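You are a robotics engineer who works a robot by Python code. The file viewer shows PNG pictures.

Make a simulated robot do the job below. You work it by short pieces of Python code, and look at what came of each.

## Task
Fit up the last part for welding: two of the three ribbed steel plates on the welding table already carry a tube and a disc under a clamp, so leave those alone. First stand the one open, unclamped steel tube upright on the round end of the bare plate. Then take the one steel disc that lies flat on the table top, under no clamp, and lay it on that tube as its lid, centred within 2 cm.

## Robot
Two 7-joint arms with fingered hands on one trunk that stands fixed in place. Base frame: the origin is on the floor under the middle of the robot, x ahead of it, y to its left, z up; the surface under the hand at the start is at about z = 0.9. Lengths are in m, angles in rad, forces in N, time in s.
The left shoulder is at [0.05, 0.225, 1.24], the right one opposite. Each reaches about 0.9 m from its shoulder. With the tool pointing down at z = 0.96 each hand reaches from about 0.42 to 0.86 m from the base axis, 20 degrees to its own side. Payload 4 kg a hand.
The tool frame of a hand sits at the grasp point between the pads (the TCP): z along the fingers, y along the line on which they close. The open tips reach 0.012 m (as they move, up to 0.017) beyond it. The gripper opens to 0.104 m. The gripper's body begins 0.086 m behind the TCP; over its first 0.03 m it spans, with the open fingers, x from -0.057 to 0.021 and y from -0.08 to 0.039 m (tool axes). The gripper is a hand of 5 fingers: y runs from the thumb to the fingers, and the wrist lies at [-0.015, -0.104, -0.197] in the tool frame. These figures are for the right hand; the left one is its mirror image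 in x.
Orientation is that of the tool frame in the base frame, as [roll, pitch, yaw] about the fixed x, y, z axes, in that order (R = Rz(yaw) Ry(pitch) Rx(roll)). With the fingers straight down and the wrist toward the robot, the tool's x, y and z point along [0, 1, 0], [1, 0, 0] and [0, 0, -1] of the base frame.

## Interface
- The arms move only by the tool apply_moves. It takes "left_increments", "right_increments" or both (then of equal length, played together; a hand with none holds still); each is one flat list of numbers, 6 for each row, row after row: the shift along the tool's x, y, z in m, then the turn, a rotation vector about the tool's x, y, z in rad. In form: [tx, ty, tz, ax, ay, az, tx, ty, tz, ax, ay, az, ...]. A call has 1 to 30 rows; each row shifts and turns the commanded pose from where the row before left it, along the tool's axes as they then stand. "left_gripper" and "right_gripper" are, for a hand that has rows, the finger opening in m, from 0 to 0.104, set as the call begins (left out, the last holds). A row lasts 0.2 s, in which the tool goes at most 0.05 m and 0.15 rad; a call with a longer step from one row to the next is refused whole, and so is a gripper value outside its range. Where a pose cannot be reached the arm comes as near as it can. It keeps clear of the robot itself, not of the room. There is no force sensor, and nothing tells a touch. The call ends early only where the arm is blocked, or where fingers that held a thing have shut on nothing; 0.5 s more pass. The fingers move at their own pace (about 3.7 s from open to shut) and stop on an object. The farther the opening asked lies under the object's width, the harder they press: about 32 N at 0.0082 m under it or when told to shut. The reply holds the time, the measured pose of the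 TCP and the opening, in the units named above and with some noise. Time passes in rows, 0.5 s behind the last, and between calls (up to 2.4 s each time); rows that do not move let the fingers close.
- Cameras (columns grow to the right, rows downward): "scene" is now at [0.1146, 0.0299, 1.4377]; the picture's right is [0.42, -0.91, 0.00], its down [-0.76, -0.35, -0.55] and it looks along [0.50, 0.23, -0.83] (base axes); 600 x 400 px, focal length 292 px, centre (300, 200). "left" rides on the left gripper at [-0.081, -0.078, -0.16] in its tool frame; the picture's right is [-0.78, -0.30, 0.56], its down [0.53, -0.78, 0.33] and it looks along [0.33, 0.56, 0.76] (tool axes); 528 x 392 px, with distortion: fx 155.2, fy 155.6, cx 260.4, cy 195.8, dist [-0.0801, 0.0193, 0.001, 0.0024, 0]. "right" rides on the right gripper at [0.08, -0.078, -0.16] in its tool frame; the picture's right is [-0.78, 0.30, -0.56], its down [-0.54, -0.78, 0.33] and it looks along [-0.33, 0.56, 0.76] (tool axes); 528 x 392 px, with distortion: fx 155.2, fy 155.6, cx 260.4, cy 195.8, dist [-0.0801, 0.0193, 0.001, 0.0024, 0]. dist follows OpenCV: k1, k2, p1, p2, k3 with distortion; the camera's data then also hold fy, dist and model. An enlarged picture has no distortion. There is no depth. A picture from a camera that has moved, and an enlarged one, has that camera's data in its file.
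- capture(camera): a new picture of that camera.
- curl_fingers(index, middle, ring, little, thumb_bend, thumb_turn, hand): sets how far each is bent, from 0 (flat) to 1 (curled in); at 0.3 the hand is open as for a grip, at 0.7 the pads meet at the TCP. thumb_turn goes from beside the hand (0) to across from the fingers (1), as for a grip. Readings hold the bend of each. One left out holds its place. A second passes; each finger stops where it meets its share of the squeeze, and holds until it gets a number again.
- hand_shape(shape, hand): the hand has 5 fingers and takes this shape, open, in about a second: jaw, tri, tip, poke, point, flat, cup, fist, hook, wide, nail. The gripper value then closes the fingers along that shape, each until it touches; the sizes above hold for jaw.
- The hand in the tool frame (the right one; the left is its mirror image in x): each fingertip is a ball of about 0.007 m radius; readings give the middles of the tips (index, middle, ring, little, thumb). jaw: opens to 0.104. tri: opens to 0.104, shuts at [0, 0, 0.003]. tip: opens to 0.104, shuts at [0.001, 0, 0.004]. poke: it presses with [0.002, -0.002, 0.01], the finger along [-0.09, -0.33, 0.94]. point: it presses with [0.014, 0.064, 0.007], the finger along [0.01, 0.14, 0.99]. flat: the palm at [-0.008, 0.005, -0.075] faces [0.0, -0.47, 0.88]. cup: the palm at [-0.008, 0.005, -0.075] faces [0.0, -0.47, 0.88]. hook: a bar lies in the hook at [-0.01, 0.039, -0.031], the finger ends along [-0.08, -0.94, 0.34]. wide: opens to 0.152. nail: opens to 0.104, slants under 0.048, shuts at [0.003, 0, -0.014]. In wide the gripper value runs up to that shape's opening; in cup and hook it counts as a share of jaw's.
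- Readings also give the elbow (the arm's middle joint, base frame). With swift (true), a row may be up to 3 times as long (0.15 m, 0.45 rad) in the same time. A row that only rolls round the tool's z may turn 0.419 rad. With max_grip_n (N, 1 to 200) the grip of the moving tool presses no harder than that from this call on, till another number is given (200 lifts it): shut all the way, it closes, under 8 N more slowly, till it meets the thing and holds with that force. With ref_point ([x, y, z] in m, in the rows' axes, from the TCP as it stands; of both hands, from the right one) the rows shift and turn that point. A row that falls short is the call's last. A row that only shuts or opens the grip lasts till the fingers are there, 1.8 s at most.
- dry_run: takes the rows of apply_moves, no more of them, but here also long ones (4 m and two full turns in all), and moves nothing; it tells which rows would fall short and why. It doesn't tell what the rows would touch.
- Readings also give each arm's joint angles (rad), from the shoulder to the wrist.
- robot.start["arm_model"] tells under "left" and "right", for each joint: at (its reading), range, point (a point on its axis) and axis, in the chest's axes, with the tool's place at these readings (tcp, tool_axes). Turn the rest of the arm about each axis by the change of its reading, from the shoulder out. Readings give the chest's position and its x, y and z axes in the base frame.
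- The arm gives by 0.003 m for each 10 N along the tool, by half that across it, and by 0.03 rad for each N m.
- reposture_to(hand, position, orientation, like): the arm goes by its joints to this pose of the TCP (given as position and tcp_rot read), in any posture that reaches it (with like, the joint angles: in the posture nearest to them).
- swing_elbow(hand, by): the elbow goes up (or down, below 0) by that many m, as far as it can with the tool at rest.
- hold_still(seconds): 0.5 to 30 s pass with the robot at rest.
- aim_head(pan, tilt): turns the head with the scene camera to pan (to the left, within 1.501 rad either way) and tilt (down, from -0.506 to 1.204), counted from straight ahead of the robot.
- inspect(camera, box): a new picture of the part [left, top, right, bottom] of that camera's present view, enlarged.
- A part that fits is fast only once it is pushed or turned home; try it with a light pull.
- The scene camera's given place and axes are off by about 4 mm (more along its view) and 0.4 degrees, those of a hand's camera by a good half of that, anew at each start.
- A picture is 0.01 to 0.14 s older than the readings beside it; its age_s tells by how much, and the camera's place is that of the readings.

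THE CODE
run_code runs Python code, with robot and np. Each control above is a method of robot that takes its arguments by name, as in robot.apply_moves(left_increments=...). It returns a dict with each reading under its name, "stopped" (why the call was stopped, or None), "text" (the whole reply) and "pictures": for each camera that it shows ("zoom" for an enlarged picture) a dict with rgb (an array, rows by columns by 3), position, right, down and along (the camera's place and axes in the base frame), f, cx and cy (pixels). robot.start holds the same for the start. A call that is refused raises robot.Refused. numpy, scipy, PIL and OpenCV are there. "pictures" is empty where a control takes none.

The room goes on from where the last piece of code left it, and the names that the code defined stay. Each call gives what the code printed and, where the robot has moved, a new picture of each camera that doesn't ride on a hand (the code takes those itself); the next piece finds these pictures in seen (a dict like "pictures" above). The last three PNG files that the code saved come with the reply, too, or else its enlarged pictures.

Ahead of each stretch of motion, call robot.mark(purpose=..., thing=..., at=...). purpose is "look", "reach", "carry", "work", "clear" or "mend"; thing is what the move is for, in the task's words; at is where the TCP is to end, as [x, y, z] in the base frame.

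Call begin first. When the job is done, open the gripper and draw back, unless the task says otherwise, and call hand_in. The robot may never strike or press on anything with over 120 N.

Request:
begin()

```text
The code runs in /workdir/runs/start0.
clock: 0.0
left_position: [0.4013, 0.3455, 1.1614]
left_tcp_rot: [3.14, -0.001, 1.94]
left_opening: 0.1035
left_shape: jaw
left_bend: [0.3, 0.3, 0.3, 0.3, 0.3, 0.97]
left_fingertips: [[-0.0065, 0.0578, 0.0028], [0.0113, 0.0584, 0.0038], [0.028, 0.0603, 0.0002], [0.0424, 0.0566, -0.0193], [0.0004, -0.0591, 0.0023]]
left_joint angles: [-0.056, 1.822, 0.407, 2.374, 1.381, -1.415, 1.274]
left_elbow: [0.0731, 0.562, 1.3369]
right_position: [0.6422, -0.0018, 1.1771]
right_tcp_rot: [-3.141, 0.0, 1.937]
right_opening: 0.104
right_shape: jaw
right_bend: [0.3, 0.3, 0.3, 0.3, 0.3, 0.97]
right_fingertips: [[0.0055, 0.0582, 0.0027], [-0.0113, 0.0586, 0.0035], [-0.0284, 0.0587, 0.0003], [-0.0432, 0.0573, -0.0193], [-0.0003, -0.0593, 0.0019]]
right_joint angles: [1.447, 0.237, -0.965, 1.403, 0.93, -1.583, 0.581]
right_elbow: [0.3943, -0.2887, 1.209]
chest position: [0.0001, -0.0003, 1.2398]
chest axes: [[1.0, 0.0, 0.0], [0.0, 1.0, 0.0], [0.0, 0.0, 1.0]]
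head pan, tilt: [0.433, 0.986]
at 0 s; pictures: scene
```

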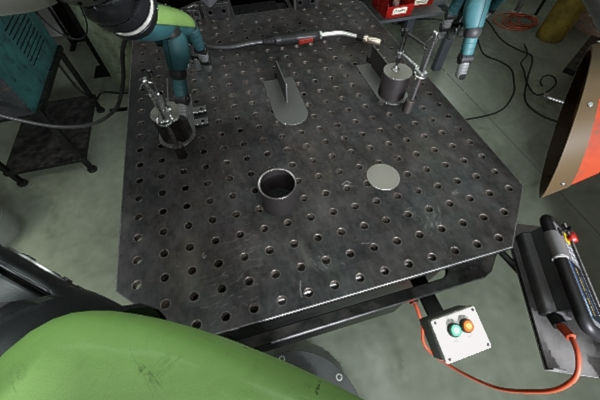

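```python
from PIL import Image
import cv2
print(robot.start.keys())
print(robot.start['arm_model'])
p=robot.start['pictures']['scene']
print({k:v for k,v in p.items() if k!='rgb'})
r=robot.capture(camera='scene')
Image.fromarray(r['pictures']['scene']['rgb']).resize((1500,1000),Image.LANCZOS).save('s.png')
for c in ['left','right']:
    r=robot.capture(camera=c)
    print({k:v for k,v in r['pictures'][c].items() if k!='rgb'})
    Image.fromarray(r['pictures'][c]['rgb']).resize((1056,784),Image.LANCZOS).save(c+'.png')
```

```text
dict_keys(['stopped', 'text', 'clock', 'left_position', 'left_tcp_rot', 'left_opening', 'left_shape', 'left_bend', 'left_fingertips', 'left_joint angles', 'left_elbow', 'right_position', 'right_tcp_rot', 'right_opening', 'right_shape', 'right_bend', 'right_fingertips', 'right_joint angles', 'right_elbow', 'chest position', 'chest axes', 'head pan, tilt', 'pictures', 'arm_model'])
{'left': {'at': [-0.05603, 1.8223, 0.40631, 2.37295, 1.38021, -1.41616, 1.27357], 'range': [[-1.15192, 2.96706], [-0.40143, 2.56563], [-2.56563, 2.56563], [0.03491, 2.51327], [-2.86234, 2.86234], [-2.00713, 2.00713], [-3.00197, 3.00197]], 'point': [[0.05, 0.155, 0.0], [0.05, 0.225, 0.0], [0.0515, 0.3267, 0.0261], [0.0737, 0.562, 0.0936], [0.1552, 0.4933, 0.1072], [0.2994, 0.3218, 0.1187], [0.3302, 0.3337, 0.0748]], 'axis': [[0.0, -1.0, 0.0], [0.9984, 0.0, -0.056], [-0.0139, -0.9686, -0.2484], [0.3447, 0.2285, -0.9105], [-0.6425, 0.7646, -0.0513], [-0.6067, -0.5484, -0.5754], [-0.5615, -0.2167, 0.7986]], 'slides': [False, False, False, False, False, False, False], 'tcp': [0.4022, 0.3454, -0.0785], 'tool_axes': [[-0.3604, 0.9328, -0.0003], [0.9328, 0.3604, 0.0001], [0.0002, -0.0002, -1.0]]}, 'right': {'at': [1.44705, 0.23684, -0.96569, 1.40237, 0.93113, -1.58319, 0.5805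], 'range': [[-1.15192, 2.96706], [-0.40143, 2.56563], [-2.56563, 2.56563], [0.03491, 2.51327], [-2.86234, 2.86234], [-2.00713, 2.00713], [-3.00197, 3.00197]], 'point': [[0.05, -0.155, 0.0], [0.05, -0.225, 0.0], [0.1513, -0.2496, -0.0126], [0.3929, -0.2912, -0.0312], [0.4553, -0.2194, 0.0188], [0.5495, -0.0514, 0.1339], [0.5804, -0.0395, 0.09]], 'axis': [[0.0, -1.0, 0.0], [-0.1234, 0.0, -0.9924], [0.9646, -0.2347, -0.1199], [-0.031, -0.5529, 0.8327], [0.4197, 0.7488, 0.5129], [0.7092, -0.6232, 0.3295], [0.5612, 0.2161, -0.799]], 'slides': [False, False, False, False, False, False, False], 'tcp': [0.6415, 0.0002, -0.0634], 'tool_axes': [[-0.3591, 0.9333, 0.0003], [0.9333, 0.3591, -0.0006], [-0.0007, 0.0, -1.0]]}}
{'position': array([0.1146, 0.0299, 1.4377]), 'right': array([ 0.4195, -0.9078,  0.    ]), 'down': array([-0.757 , -0.3499, -0.5518]), 'along': array([ 0.5009,  0.2315, -0.834 ]), 'f': 292.2, 'cx': 300.0, 'cy': 200.0, 'age_s': 0.052}
{'position': array([0.3577, 0.243 , 1.3201]), 'right': array([ 0.0017, -0.8313, -0.5558]), 'down': array([-0.9171,  0.2203, -0.3322]), 'along': array([ 0.3987,  0.5103, -0.7621]), 'f': 155.2, 'cx': 260.4, 'cy': 195.8, 'fy': 155.6, 'dist': array([-0.0801,  0.0193,  0.001 ,  0.0024,  0.    ]), 'model': 'radial', 'age_s': 0.025}
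{'position': array([0.5391, 0.0465, 1.3359]), 'right': array([ 0.555 , -0.619 ,  0.5558]), 'down': array([-0.534 , -0.7774, -0.3324]), 'along': array([ 0.6378, -0.1123, -0.762 ]), 'f': 155.2, 'cx': 260.4, 'cy': 195.8, 'fy': 155.6, 'dist': array([-0.0801,  0.0193,  0.001 ,  0.0024,  0.    ]), 'model': 'radial', 'age_s': 0.051}
at 0 s; pictures: s.png, left.png, right.png
```

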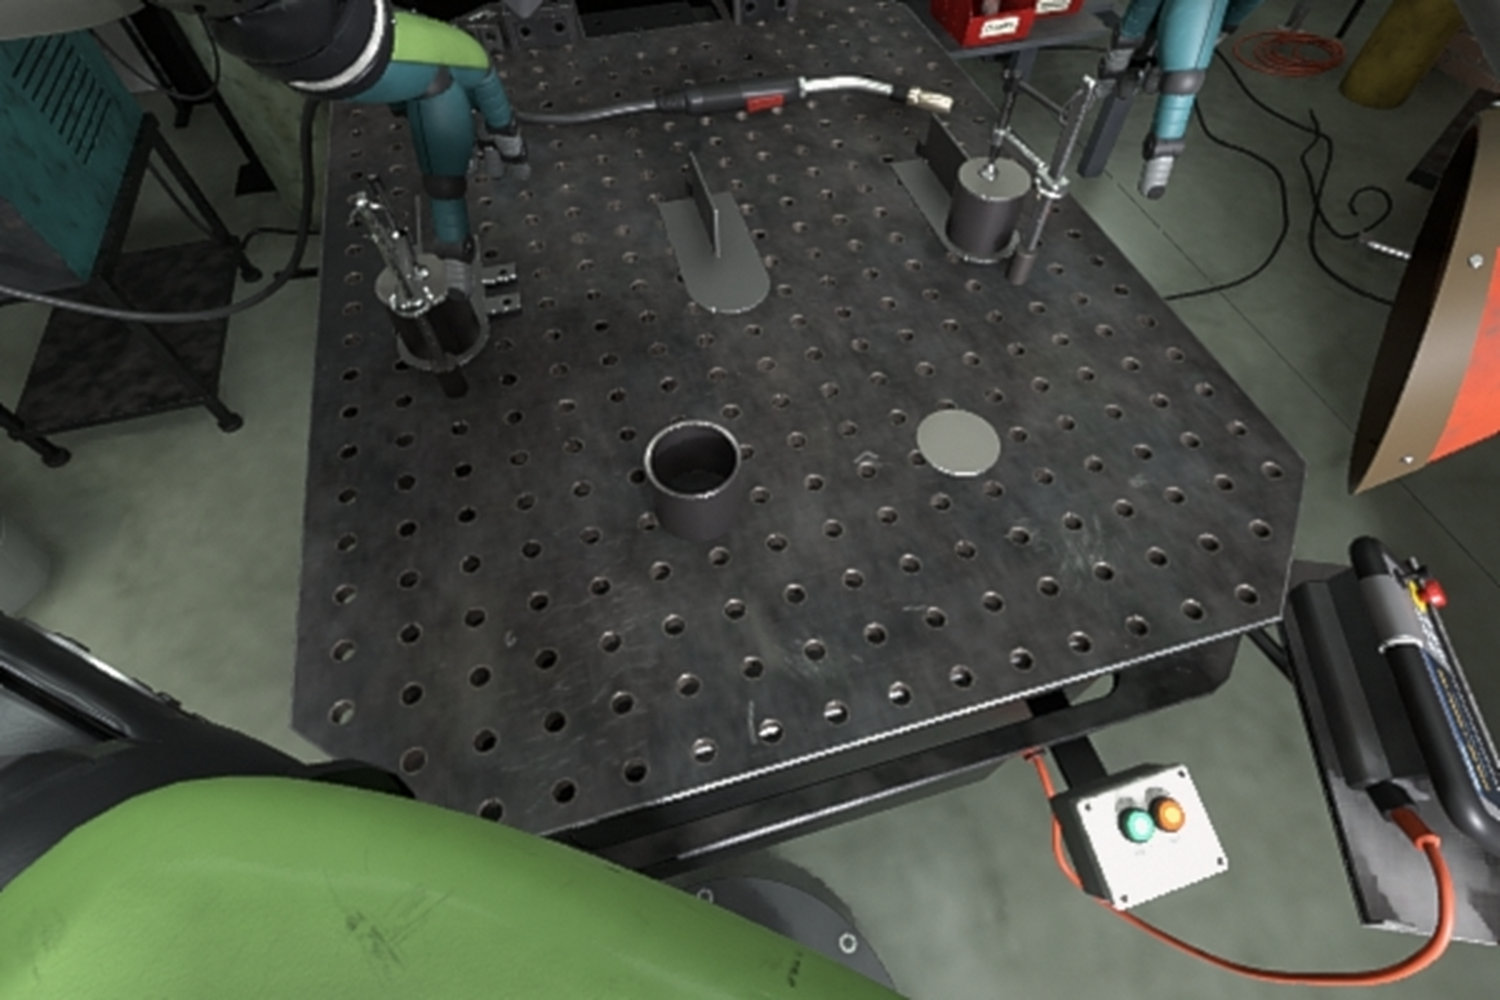

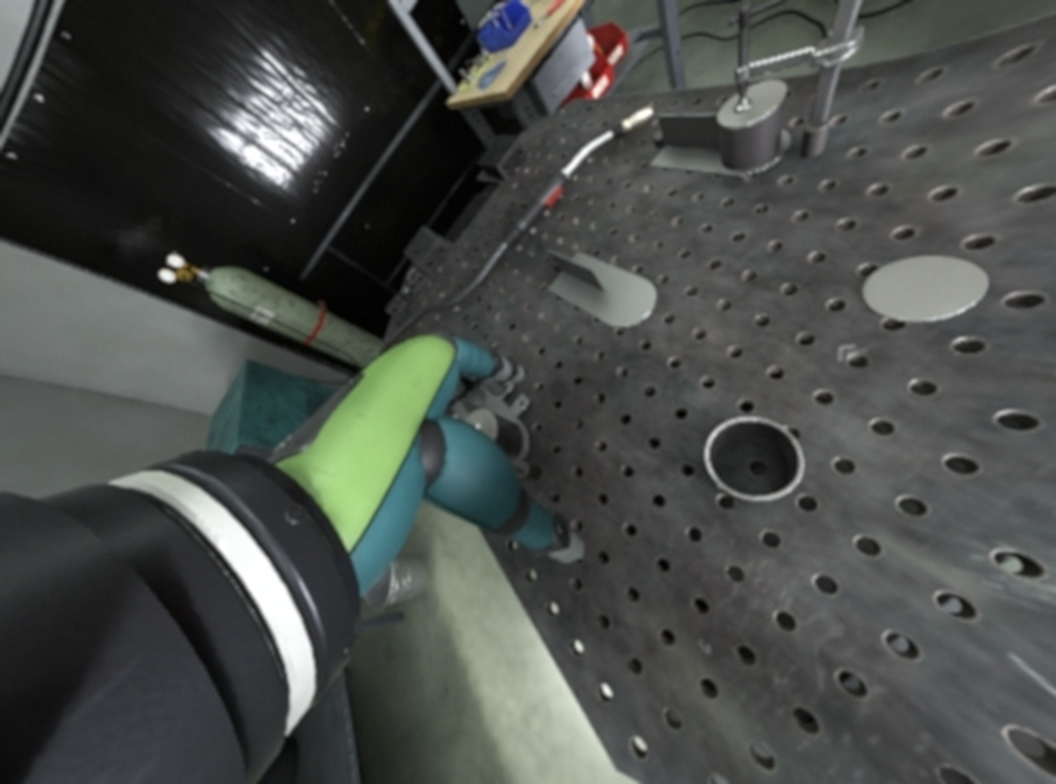

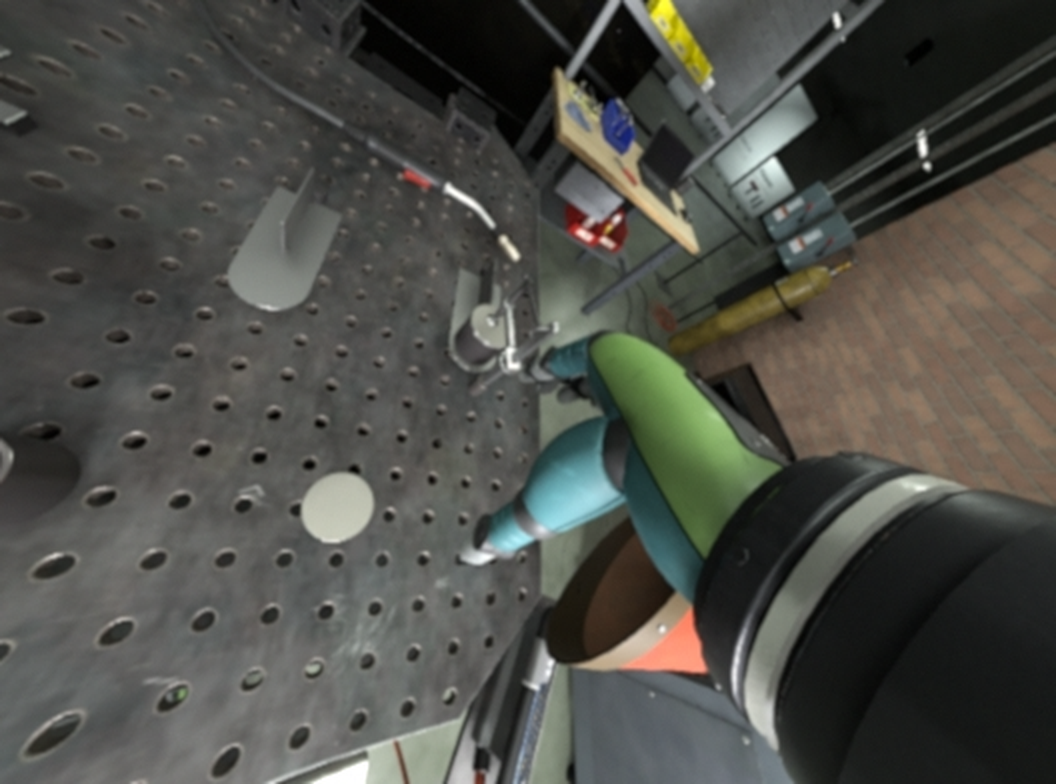

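```python
Z={}
def zoom(cam,box,name):
    r=robot.inspect(camera=cam,box=box)
    z=r['pictures']['zoom']; Z[name]=z
    Image.fromarray(z['rgb']).save(name+'.png')
    print(name,z['rgb'].shape,{k:v for k,v in z.items() if k!='rgb'})
    return z
zoom('scene',[240,155,320,225],'s_tube')
zoom('scene',[345,145,425,210],'s_disc')
zoom('scene',[240,50,330,135],'s_plate');
```

```text
s_tube (400, 600, 3) {'position': array([0.1146, 0.0299, 1.4377]), 'right': array([ 0.4195, -0.9078,  0.    ]), 'down': array([-0.757 , -0.3499, -0.5518]), 'along': array([ 0.5009,  0.2315, -0.834 ]), 'f': 1669.5, 'cx': 414.3, 'cy': 257.1, 'age_s': 0.052}
s_disc (400, 600, 3) {'position': array([0.1146, 0.0299, 1.4377]), 'right': array([ 0.4195, -0.9078,  0.    ]), 'down': array([-0.757 , -0.3499, -0.5518]), 'along': array([ 0.5009,  0.2315, -0.834 ]), 'f': 1797.9, 'cx': -223.1, 'cy': 338.5, 'age_s': 0.052}
s_plate (400, 600, 3) {'position': array([0.1146, 0.0299, 1.4377]), 'right': array([ 0.4195, -0.9078,  0.    ]), 'down': array([-0.757 , -0.3499, -0.5518]), 'along': array([ 0.5009,  0.2315, -0.834 ]), 'f': 1374.8, 'cx': 370.6, 'cy': 705.9, 'age_s': 0.052}
at 0 s; pictures: s_tube.png, s_disc.png, s_plate.png
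```

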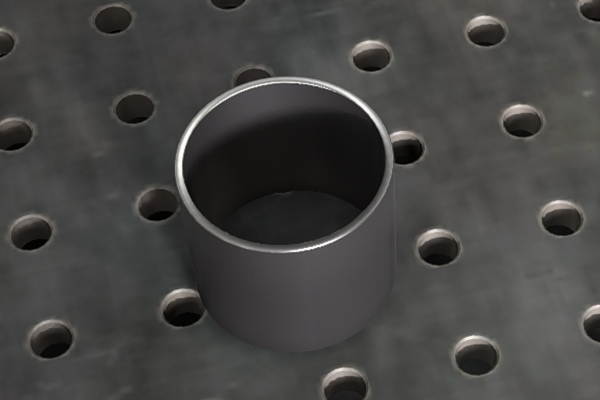

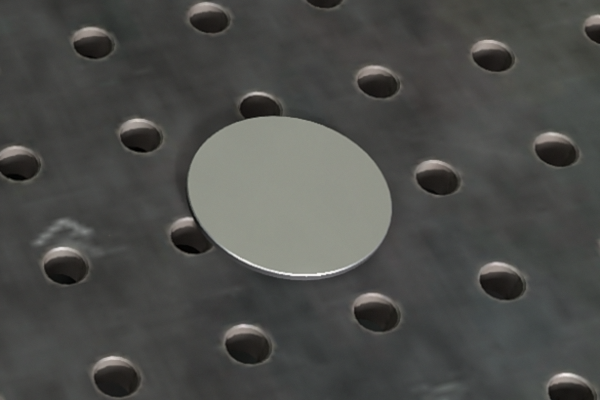

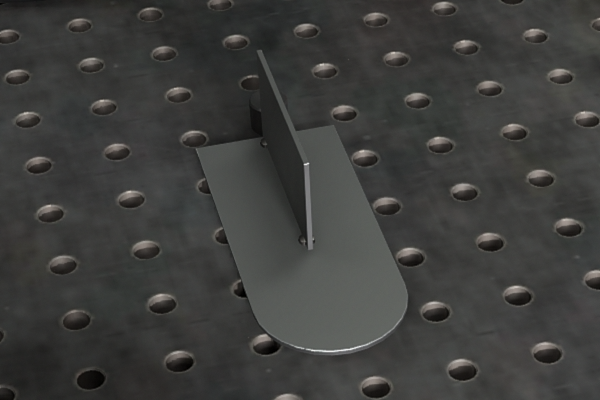

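```python
zoom('left',[340,195,420,265],'l_tube')
zoom('left',[420,112,510,176],'l_disc')
zoom('left',[260,110,345,175],'l_plate');
```

```text
l_tube (393, 528, 3) {'position': array([0.3577, 0.243 , 1.3201]), 'right': array([ 0.0017, -0.8313, -0.5558]), 'down': array([-0.9171,  0.2203, -0.3322]), 'along': array([ 0.3987,  0.5103, -0.7621]), 'f': 813.1, 'cx': -395.9, 'cy': 5.4, 'age_s': 0.025}
l_disc (393, 528, 3) {'position': array([0.3577, 0.243 , 1.3201]), 'right': array([ 0.0017, -0.8313, -0.5558]), 'down': array([-0.9171,  0.2203, -0.3322]), 'along': array([ 0.3987,  0.5103, -0.7621]), 'f': 865.9, 'cx': -949.0, 'cy': 509.1, 'age_s': 0.025}
l_plate (393, 528, 3) {'position': array([0.3577, 0.243 , 1.3201]), 'right': array([ 0.0017, -0.8313, -0.5558]), 'down': array([-0.9171,  0.2203, -0.3322]), 'along': array([ 0.3987,  0.5103, -0.7621]), 'f': 886.9, 'cx': 13.7, 'cy': 511.6, 'age_s': 0.025}
at 0 s; pictures: l_tube.png, l_disc.png, l_plate.png
```

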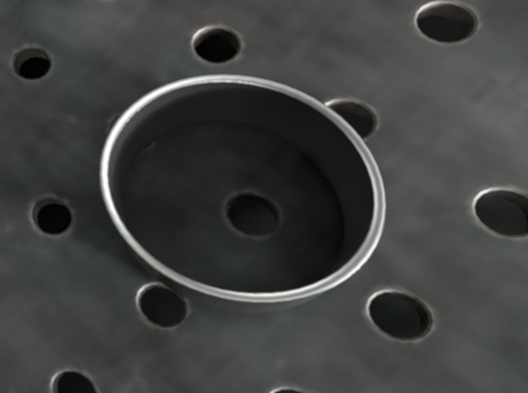

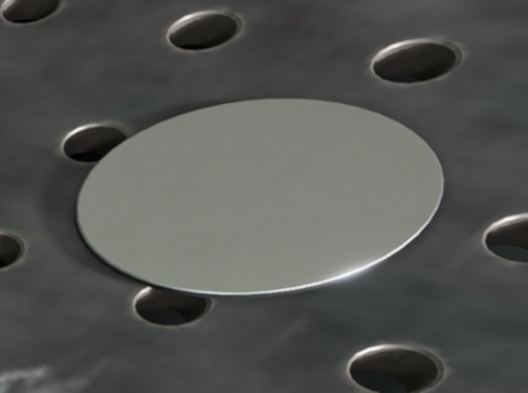

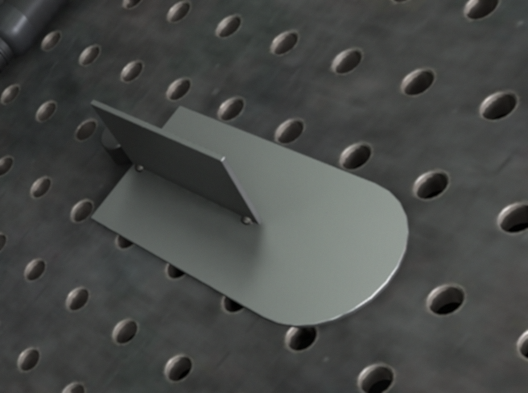

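```python
zoom('right',[130,220,210,285],'r_disc')
zoom('right',[95,75,195,165],'r_plate')
zoom('scene',[345,25,455,120],'s_done');
```

```text
r_disc (393, 528, 3) {'position': array([0.5391, 0.0465, 1.3359]), 'right': array([ 0.555 , -0.619 ,  0.5558]), 'down': array([-0.534 , -0.7774, -0.3324]), 'along': array([ 0.6378, -0.1123, -0.762 ]), 'f': 855.2, 'cx': 792.9, 'cy': -134.5, 'age_s': 0.051}
r_plate (393, 528, 3) {'position': array([0.5391, 0.0465, 1.3359]), 'right': array([ 0.555 , -0.619 ,  0.5558]), 'down': array([-0.534 , -0.7774, -0.3324]), 'along': array([ 0.6378, -0.1123, -0.762 ]), 'f': 600.9, 'cx': 747.1, 'cy': 514.2, 'age_s': 0.051}
s_done (400, 600, 3) {'position': array([0.1146, 0.0299, 1.4377]), 'right': array([ 0.4195, -0.9078,  0.    ]), 'down': array([-0.757 , -0.3499, -0.5518]), 'along': array([ 0.5009,  0.2315, -0.834 ]), 'f': 1230.1, 'cx': -121.1, 'cy': 736.8, 'age_s': 0.052}
at 0 s; pictures: r_disc.png, r_plate.png, s_done.png
```

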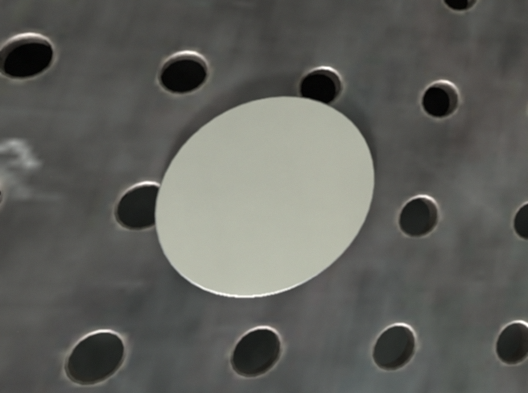

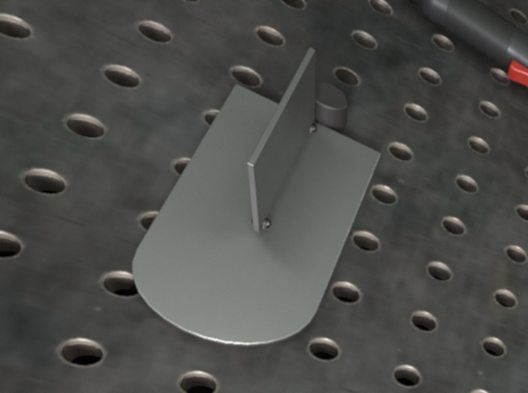

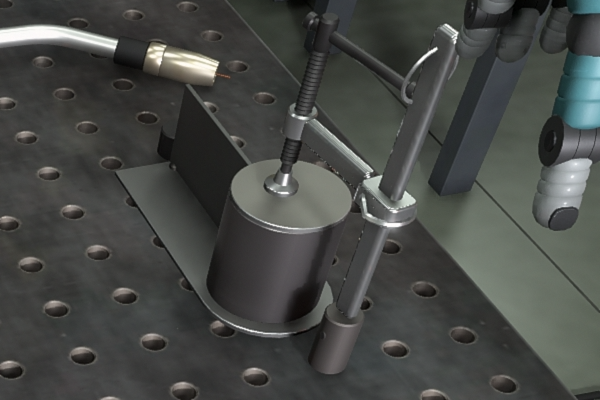

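```python
from scipy.optimize import least_squares
from scipy.spatial.transform import Rotation as Rot
def ray(z,u,v):
    d=z['along']+z['right']*(u-z['cx'])/z['f']+z['down']*(v-z['cy'])/z['f']
    return z['position'],d/np.linalg.norm(d)
def onz(z,u,v,h):
    o,d=ray(z,u,v); return o+d*(h-o[2])/d[2]
def proj(z,P):
    d=np.asarray(P)-z['position']; a=d@z['along']
    return np.stack([z['cx']+z['f']*(d@z['right'])/a, z['cy']+z['f']*(d@z['down'])/a],-1)
def tri(obs):
    A=np.zeros((3,3));b=np.zeros(3);L=[]
    for n,u,v in obs:
        o,d=ray(Z[n],u,v);M=np.eye(3)-np.outer(d,d);A+=M;b+=M@o;L.append((M,o))
    P=np.linalg.solve(A,b); return P.round(4),[round(np.linalg.norm(M@(P-o)),4) for M,o in L]
print('rib top front',tri([('s_plate',307,163),('l_plate',223,158),('r_plate',251,164)]))
print('rib top back',tri([('s_plate',260,50),('l_plate',93,101),('r_plate',312,48)]))
print('rib bot front',tri([('s_plate',311,249),('l_plate',258,222),('r_plate',257,231)]))
print('corner L',tri([('s_plate',196,148),('l_plate',92,217),('r_plate',236,85)]))
print('corner R',tri([('s_plate',333,126),('l_plate',181,106),('r_plate',380,153)]))
print('hole',tri([('s_disc',437,177),('l_disc',415,61),('r_disc',419,215)]))
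print('hole',tri([('s_disc',378,81),('l_disc',204,30),('r_disc',439,99)]))
print('hole',tri([('s_disc',248,344),('l_disc',396,370),('r_disc',95,357)]))
print('hole',tri([('s_tube',371,55),('l_tube',217,44)]))
print('hole',tri([('s_tube',521,120),('l_tube',446,22)]))
def fitcirc(obs,x0):
    def res(x):
        out=[]
        for n,pts in obs.items():
            for u,v in pts:
                P=onz(Z[n],u,v,x[2]); out.append(np.hypot(P[0]-x[0],P[1]-x[1])-x[3])
        return out
    s=least_squares(res,x0); return s.x.round(4),np.abs(s.fun).max().round(4)
def circz(n,pts,h):
    P=np.array([onz(Z[n],u,v,h) for u,v in pts])
    s=least_squares(lambda x:np.hypot(P[:,0]-x[0],P[:,1]-x[1])-x[2],[*P[:,:2].mean(0),0.04]);return s.x.round(4),np.abs(s.fun).max().round(4)
tube={'s_tube':[(175,170),(395,158),(285,76),(285,252),(205,108),(368,218),(365,105),(205,225)],'l_tube':[(100,175),(386,200),(222,75),(260,302),(130,105),(350,275),(330,108),(150,265)]}
print('tube',fitcirc(tube,[0.4,0.2,0.97,0.035]))
disc={'s_disc':[(188,185),(392,205),(275,116),(305,275),(215,136),(365,257),(355,145),(220,245)],'l_disc':[(77,210),(443,180),(290,98),(235,293),(135,133),(380,258),(400,122),(130,275)],'r_disc':[(155,215),(374,178),(288,97),(243,296)]}
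print('disc',fitcirc(disc,[0.5,0.0,0.9,0.035]))
for h in [0.9,0.905]:
  for n in disc: print(n,h,circz(n,disc[n],h))
```

```text
rib top front (array([0.7137, 0.3482, 0.9668]), [np.float64(0.0031), np.float64(0.0006), np.float64(0.0034)])
rib top back (array([0.8   , 0.4222, 0.9679]), [np.float64(0.0033), np.float64(0.001), np.float64(0.0039)])
rib bot front (array([0.7147, 0.3494, 0.908 ]), [np.float64(0.0037), np.float64(0.0006), np.float64(0.0032)])
corner L (array([0.771 , 0.4567, 0.9093]), [np.float64(0.0027), np.float64(0.0007), np.float64(0.0033)])
corner R (array([0.8301, 0.3892, 0.9083]), [np.float64(0.0031), np.float64(0.0009), np.float64(0.004)])
hole (array([ 0.6062, -0.016 ,  0.9041]), [np.float64(0.002), np.float64(0.0002), np.float64(0.0021)])
hole (array([0.6437, 0.0168, 0.9048]), [np.float64(0.0024), np.float64(0.0002), np.float64(0.0025)])
hole (array([0.5021, 0.0276, 0.9056]), [np.float64(0.0025), np.float64(0.0003), np.float64(0.0024)])
hole (array([0.4624, 0.2106, 0.9756]), [np.float64(0.0028), np.float64(0.0028)])
hole (array([0.4592, 0.151 , 0.9725]), [np.float64(0.0035), np.float64(0.0035)])
tube (array([0.4141, 0.2193, 0.9673, 0.0384]), np.float64(0.0014))
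disc (array([0.5733, 0.0321, 0.9062, 0.0378]), np.float64(0.0029))
s_disc 0.9 (array([0.5787, 0.0305, 0.0379]), np.float64(0.0006))
l_disc 0.9 (array([0.5771, 0.0293, 0.0385]), np.float64(0.0004))
r_disc 0.9 (array([0.5729, 0.0351, 0.0386]), np.float64(0.0001))
s_disc 0.905 (array([0.5743, 0.0305, 0.0376]), np.float64(0.0006))
l_disc 0.905 (array([0.5745, 0.0319, 0.0381]), np.float64(0.0004))
r_disc 0.905 (array([0.5726, 0.0353, 0.0382]), np.float64(0.0001))
at 0 s; pictures: none, as the robot has not moved
```

```python
def zq(cam,box):
    return robot.inspect(camera=cam,box=box)['pictures']['zoom']
T={'scene':[],'left':[],'right':[]}
for l in [130,250,370]:
    for t in [50,130,210]:
        T['scene'].append(zq('scene',[l,t,l+135,t+90]))
for b in [[260,90,380,180],[260,170,380,260],[360,80,480,170],[360,160,480,250],[420,60,528,150],[290,250,410,340],[400,240,520,330]]:
    T['left'].append(zq('left',b))
for b in [[10,60,130,150],[110,80,230,170],[10,140,130,230],[110,160,230,250],[10,230,130,320],[110,240,230,330]]:
    T['right'].append(zq('right',b))
X0,X1,Y0,Y1,RES=0.15,0.95,-0.2,0.6,0.0007
def rect(z,h,X0=X0,X1=X1,Y0=Y0,Y1=Y1,RES=RES):
    xs=np.arange(X1,X0,-RES);ys=np.arange(Y1,Y0,-RES)
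    P=np.stack([*np.meshgrid(xs,ys,indexing='ij'),np.full((len(xs),len(ys)),h)],-1)
    uv=(proj(z,P)-0.5).astype(np.float32)
    im=cv2.remap(z['rgb'],uv[...,0],uv[...,1],cv2.INTER_LINEAR)
    H,W=z['rgb'].shape[:2]
    m=(uv[...,0]>1)&(uv[...,0]<W-2)&(uv[...,1]>1)&(uv[...,1]<H-2)
    return im,m
M={}
for c in T:
    out=None
    for z in T[c]:
        im,m=rect(z,0.9)
        if out is None: out=np.zeros_like(im)
        out[m]=im[m]
    M[c]=out; Image.fromarray(out).save('m_'+c+'.png')
```

```text
at 0 s; pictures: m_scene.png, m_left.png, m_right.png
```

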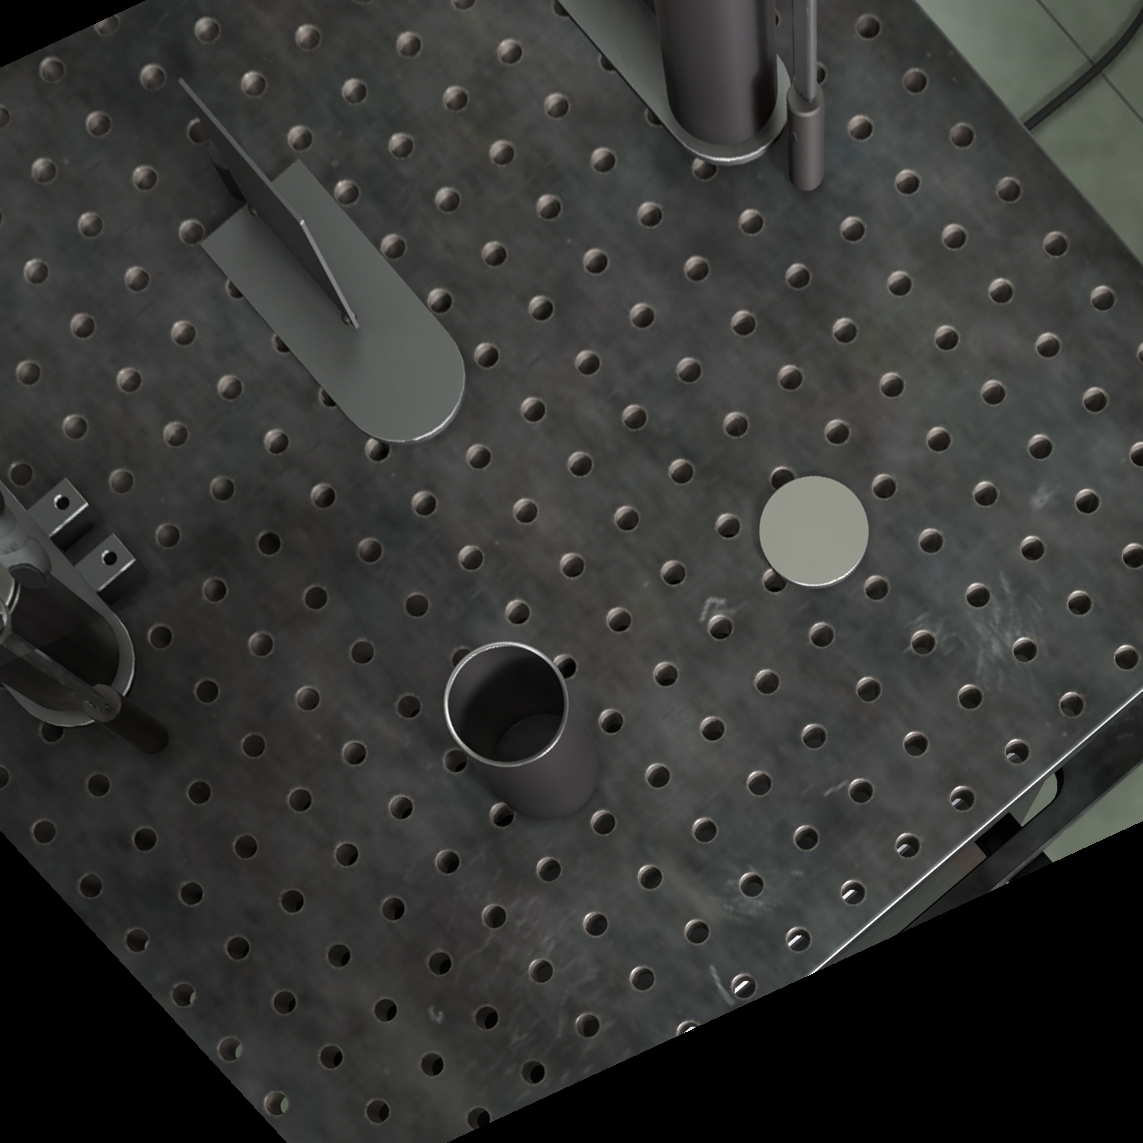

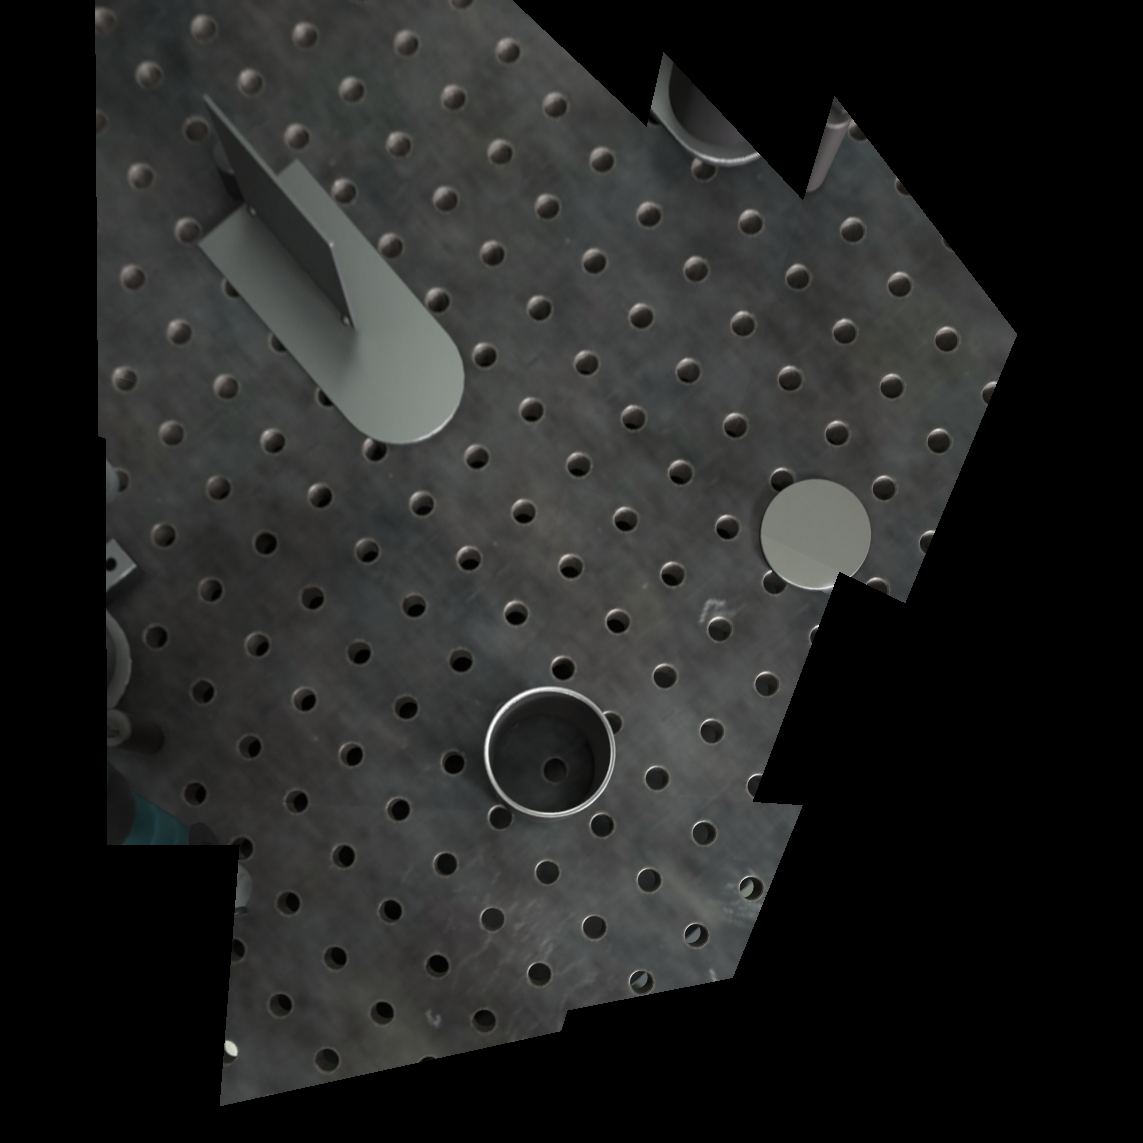

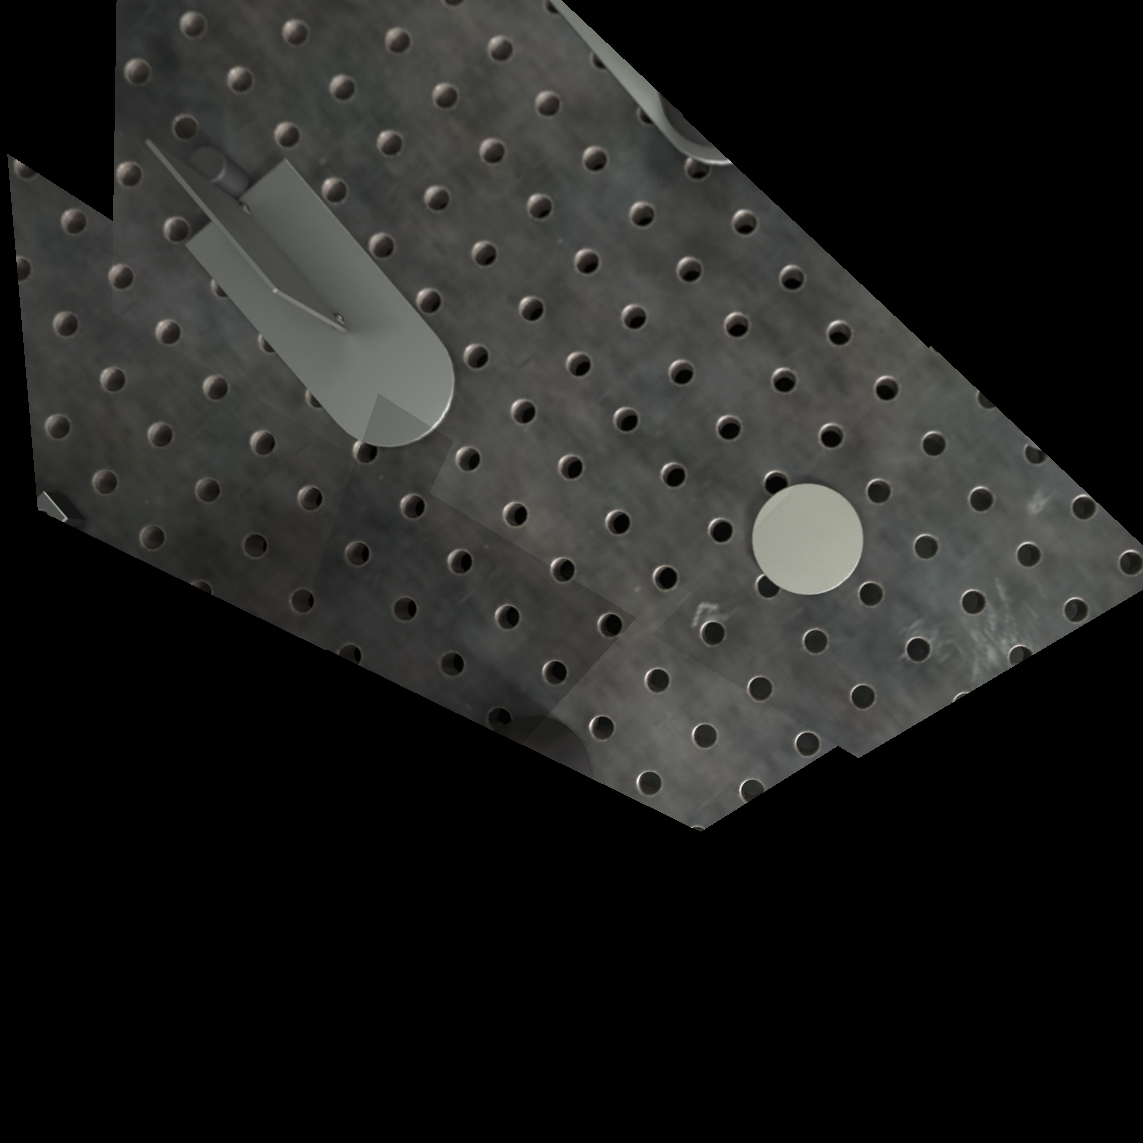

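```python
from scipy import ndimage as ndi
G0=np.array([0.95-519*RES,0.6-625*RES]); GA=np.radians(40.7)
def gridpt(i,j,g=None):
    x,y,a,h,p=g if g is not None else (*G0,GA,0.9,0.0503)
    i=np.asarray(i,float);j=np.asarray(j,float)
    return np.stack([x+p*(i*np.cos(a)-j*np.sin(a)),y+p*(i*np.sin(a)+j*np.cos(a)),h+0*i],-1)
def holes(z,g=None,search=0.012,thr=0.72):
    out=[];H,W=z['rgb'].shape[:2]
    gray=z['rgb'].astype(np.float32).mean(2)
    r_=0.0004;n=int((search+0.012)/r_)
    o=np.arange(-n,n+1)*r_
    kk=np.arange(-26,27);KX,KY=np.meshgrid(kk,kk,indexing='ij');KR=np.hypot(KX,KY)+1e-9
    ring=np.exp(-0.5*((KR*r_-0.0083)/0.0006)**2);ring/=ring.sum()
    c2=((KX**2-KY**2)/KR**2*ring).astype(np.float32);s2=(2*KX*KY/KR**2*ring).astype(np.float32)
    for i in range(-9,10):
        for j in range(-9,10):
            C=gridpt(i,j,g)
            if (C-z['position'])@z['along']<0.03: continue
            cs=proj(z,C+np.array([[a,b,0] for a in(-.014,.014) for b in (-.014,.014)]))
            if cs.min()<0 or cs[:,0].max()>W or cs[:,1].max()>H: continue
            P=np.stack([*np.meshgrid(C[0]+o,C[1]+o,indexing='ij'),np.full((len(o),len(o)),C[2])],-1)
            uv=(proj(z,P)-0.5).astype(np.float32)
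            im=cv2.remap(gray,uv[...,0],uv[...,1],cv2.INTER_CUBIC,borderMode=cv2.BORDER_REPLICATE)
            gx=ndi.gaussian_filter(im,1.2,order=(1,0));gy=ndi.gaussian_filter(im,1.2,order=(0,1))
            m2=gx**2+gy**2+0.5
            S=cv2.filter2D((gx**2-gy**2)/m2,-1,c2)+cv2.filter2D(2*gx*gy/m2,-1,s2)
            k=int(search/r_);Sc=S[n-k:n+k+1,n-k:n+k+1]
            a,b=np.unravel_index(Sc.argmax(),Sc.shape)
            if Sc.max()<thr*0.6: continue
            a+=n-k;b+=n-k
            da=0.5*(S[a-1,b]-S[a+1,b])/(S[a-1,b]-2*S[a,b]+S[a+1,b]);db=0.5*(S[a,b-1]-S[a,b+1])/(S[a,b-1]-2*S[a,b]+S[a,b+1])
            Q=C+np.array([(a+da-n)*r_,(b+db-n)*r_,0])
            d=Q-z['position'];dc=np.array([d@z['right'],d@z['down'],d@z['along']]);dc/=np.linalg.norm(dc)
            out.append((i,j,*dc,Sc.max()))
    return np.array(out).reshape(-1,6)
HO={c:np.vstack([holes(z) for z in T[c]]) for c in T}
for c in HO: print(c,len(HO[c]),np.percentile(HO[c][:,5],[10,50,90]))
def camR(z):
    U,_,Vt=np.linalg.svd(np.stack([z['right'],z['down'],z['along']],1));return U@Vt
def corr(z,c6):
    R=camR(z);R2=R@Rot.from_rotvec(c6[3:]).as_matrix()
    q=dict(z);q['position']=z['position']+R@c6[:3];q['right'],q['down'],q['along']=R2.T;return q
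views=[(c,T[c][0],HO[c]) for c in T]
def bundle(views,psig=1e-5):
    cams=['scene','left','right']
    def res(x,full=False):
        g=x[:5];out=[];per=[]
        for k,(c,z,h) in enumerate(views):
            c6=x[5+6*cams.index(c):][:6]+x[23+6*k:][:6]
            q=corr(z,c6);d=h[:,2:5]@camR(q).T
            P=q['position']+d*((g[3]-q['position'][2])/d[:,2])[:,None]
            e=(P-gridpt(h[:,0],h[:,1],g))[:,:2];per.append(np.median(np.linalg.norm(e,axis=1)))
            e=e.ravel()/0.0003; out.append(np.sign(e)*np.sqrt(np.log1p(e*e)))
            out.append(x[23+6*k:][:6]/np.array([.0005]*3+[.0015]*3))
        for k,c in enumerate(cams):
            s=1 if c=='scene' else 0.6
            out.append(x[5+6*k:][:6]/(s*np.array([.003,.003,.005,.006,.006,.006])))
        out.append([(g[4]-0.05)/psig])
        return per if full else np.concatenate(out)
    x0=np.zeros(23+6*len(views));x0[:5]=[*G0,GA,0.902,0.05]
    s=least_squares(res,x0,x_scale=0.001)
    sd=np.sqrt(np.diag(np.linalg.inv(s.jac.T@s.jac)))
    print('grid',s.x[:5].round(4),'sd',sd[:5].round(4),'res',np.round(res(s.x,True),5))
    CC={c:s.x[5+6*k:][:6] for k,c in enumerate(cams)}
    for c in CC:print(c,CC[c].round(4))
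    return s.x[:5],CC,[CC[v[0]]+s.x[23+6*k:][:6] for k,v in enumerate(views)]
g,CC,VC=bundle(views)
bundle(views,1e-2);
```

```text
scene 195 [0.7186712  0.76474011 0.79008338]
left 125 [0.71068795 0.77411997 0.83400505]
right 95 [0.72527128 0.77744317 0.83429371]
grid [0.5856 0.1647 0.7089 0.9064 0.05  ] sd [0.0014 0.0013 0.0024 0.0017 0.    ] res [0.00015 0.00021 0.0002 ]
scene [-0.0012 -0.0021 -0.001   0.002  -0.0022  0.0014]
left [-0.0011  0.0001 -0.0004  0.002  -0.0012 -0.0012]
right [ 0.0002  0.0016  0.0028  0.0023 -0.0003 -0.0001]
grid [0.582  0.164  0.7089 0.9143 0.0492] sd [0.0022 0.0014 0.0024 0.0041 0.0004] res [0.00015 0.00021 0.0002 ]
scene [-0.0008 -0.0052  0.0023  0.002  -0.0022  0.0014]
left [-0.0001 -0.0008 -0.002   0.002  -0.0012 -0.0012]
right [-0.0016  0.0019  0.0003  0.0023 -0.0003 -0.0001]
at 0 s; pictures: none, as the robot has not moved
```

```python
Zraw=dict(Z)
def recorr():
    for n in Zraw: Z[n]=corr(Zraw[n],VC['slr'.index(n[0])])
recorr()
def measure():
    print('rib top front',tri([('s_plate',307,163),('l_plate',223,158),('r_plate',251,164)]))
    print('rib top back',tri([('s_plate',260,50),('l_plate',93,101),('r_plate',312,48)]))
    print('rib bot front',tri([('s_plate',311,249),('l_plate',258,222),('r_plate',257,231)]))
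    print('corner L',tri([('s_plate',196,148),('l_plate',92,217),('r_plate',236,85)]))
    print('corner R',tri([('s_plate',333,126),('l_plate',181,106),('r_plate',380,153)]))
    print('tube',fitcirc(tube,[0.4,0.2,0.97,0.035]))
    print('disc',fitcirc(disc,[0.5,0.0,0.9,0.035]))
    print('round end',fitcirc(pl,[0.68,0.32,0.91,0.045]))
pl={'s_plate':[(408,298),(398,325),(365,346),(325,351),(285,344),(262,326)],'l_plate':[(409,235),(398,200),(395,270),(360,305),(300,324)],'r_plate':[(132,265),(145,300),(185,331),(245,344),(295,332)]}
measure()
print('done lid',circz('s_done',[(231,190),(352,198),(285,159),(297,229),(250,168),(335,220)],0.981))
print('done plate',circz('s_done',[(205,303),(225,323),(270,334),(305,328),(332,296)],0.911))
def zs(cam,box,name,s=2):
    z=zq(cam,box);Zraw[name]=z;Z[name]=corr(z,CC[cam])
    im=Image.fromarray(z['rgb']);im.resize((im.width*s,im.height*s),Image.BICUBIC).save(name+'.png');return z
zs('scene',[362,162,404,194],'s_disc2')
zs('left',[250,240,310,295],'l_thumb')
zs('scene',[430,15,490,85],'s_fing');
```

```text
rib top front (array([0.7153, 0.3496, 0.9675]), [np.float64(0.0003), np.float64(0.0002), np.float64(0.0001)])
rib top back (array([0.802 , 0.4241, 0.9685]), [np.float64(0.0002), np.float64(0.0004), np.float64(0.0003)])
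rib bot front (array([0.7161, 0.3507, 0.909 ]), [np.float64(0.0006), np.float64(0.0008), np.float64(0.0005)])
corner L (array([0.7728, 0.4586, 0.9101]), [np.float64(0.0006), np.float64(0.0003), np.float64(0.0004)])
corner R (array([0.8315, 0.3907, 0.9096]), [np.float64(0.0003), np.float64(0.0004), np.float64(0.0004)])
tube (array([0.4138, 0.2211, 0.9728, 0.0381]), np.float64(0.0008))
disc (array([0.5739, 0.0342, 0.9091, 0.0376]), np.float64(0.0009))
round end (array([0.6809, 0.3205, 0.9097, 0.0448]), np.float64(0.0008))
done lid (array([0.8756, 0.0967, 0.037 ]), np.float64(0.0018))
done plate (array([0.8728, 0.0952, 0.0448]), np.float64(0.0013))
at 0 s; pictures: s_disc2.png, l_thumb.png, s_fing.png
```

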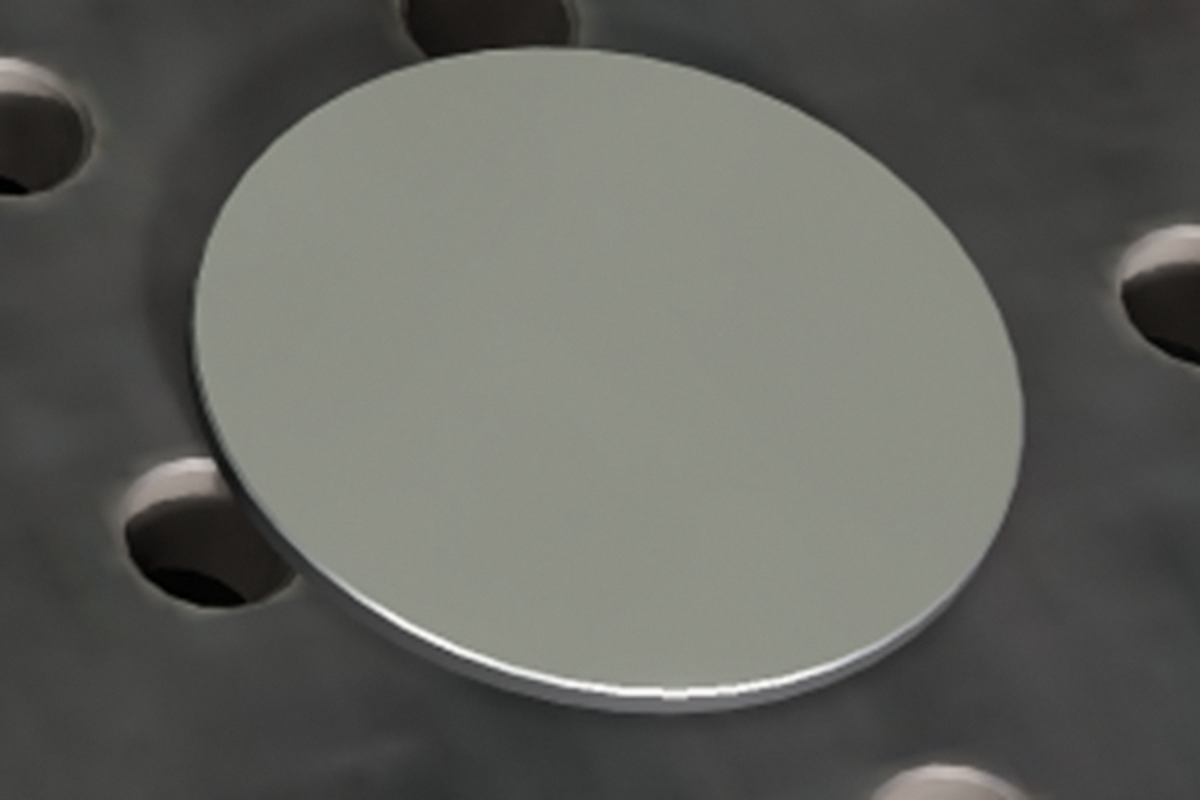

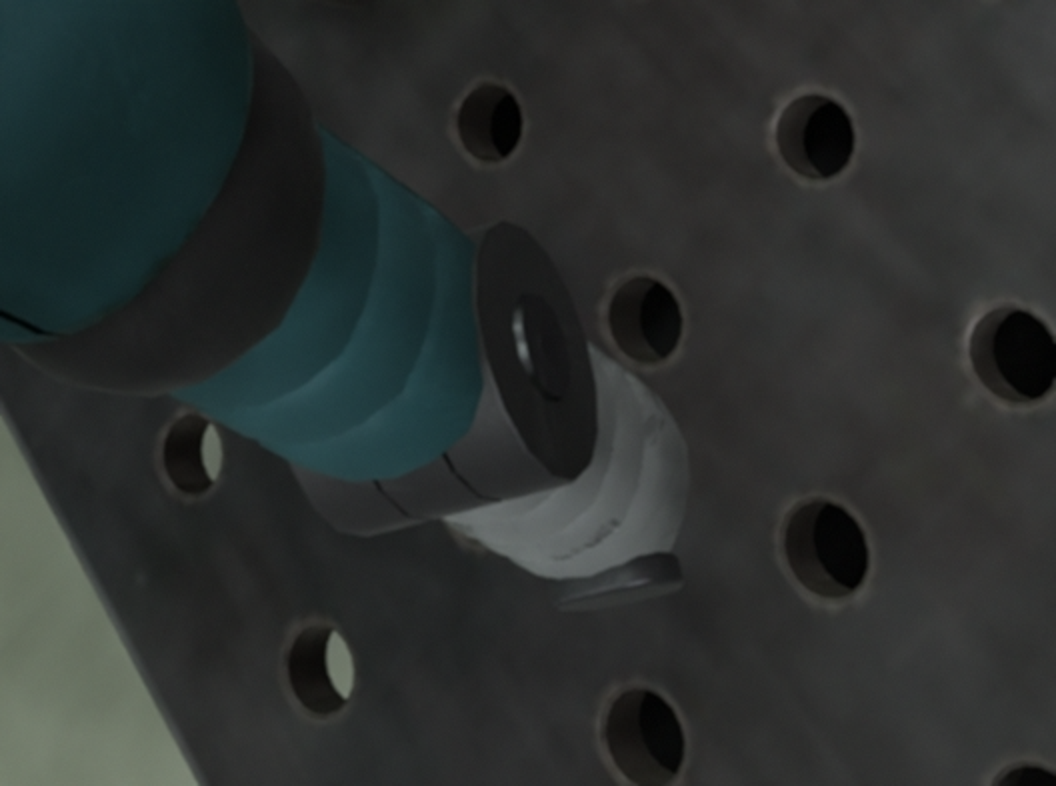

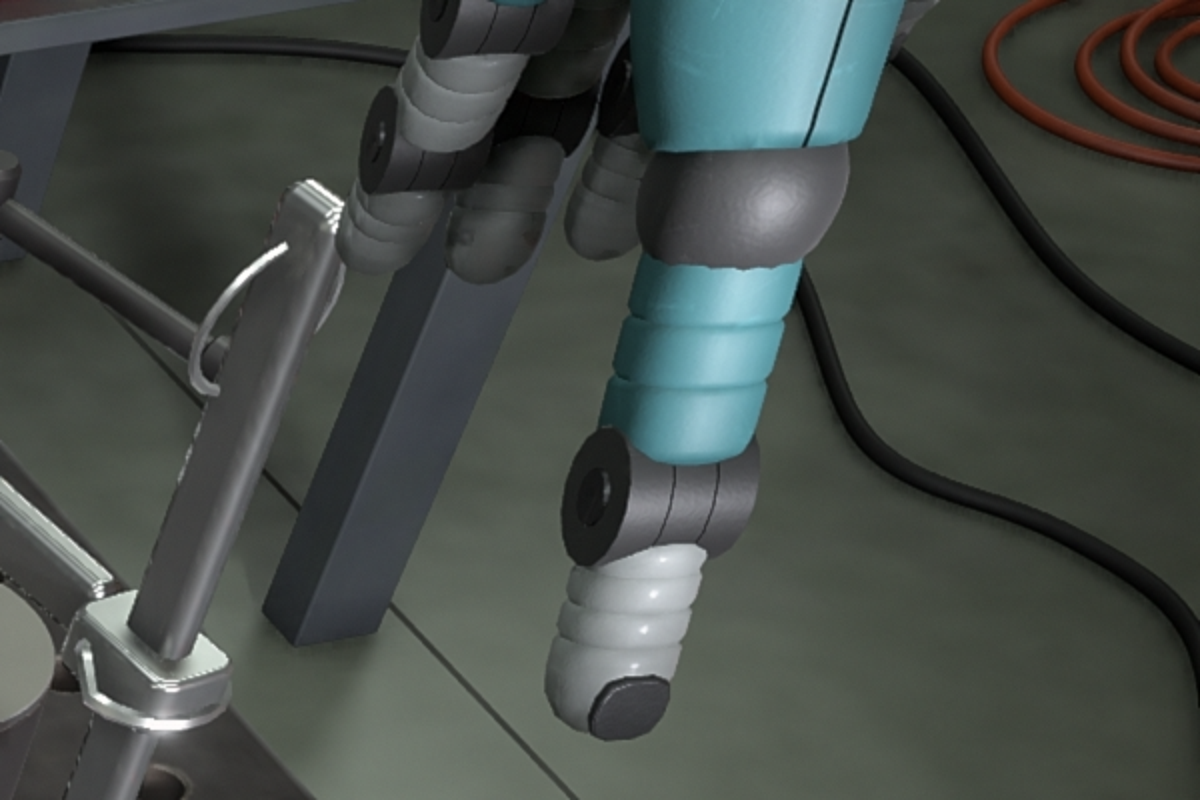

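```python
zs('scene',[120,60,230,170],'s_clampL')
zs('left',[215,180,285,250],'l_clampL')
print(robot.dry_run(left_increments=[0,0,0.05,0,0,0]))
```

```text
{'stopped': None, 'text': 'every row is in reach\nleft fingertips at the last pose, as now bent (base frame): [[0.458, 0.361, 1.108], [0.453, 0.377, 1.107], [0.448, 0.393, 1.111], [0.44, 0.406, 1.13], [0.347, 0.324, 1.109]]', 'every row is in reach': '', 'left fingertips at the last pose, as now bent (base frame)': [[0.458, 0.361, 1.108], [0.453, 0.377, 1.107], [0.448, 0.393, 1.111], [0.44, 0.406, 1.13], [0.347, 0.324, 1.109]], 'pictures': {}}
at 0 s; pictures: scene, s_clampL.png, l_clampL.png
```

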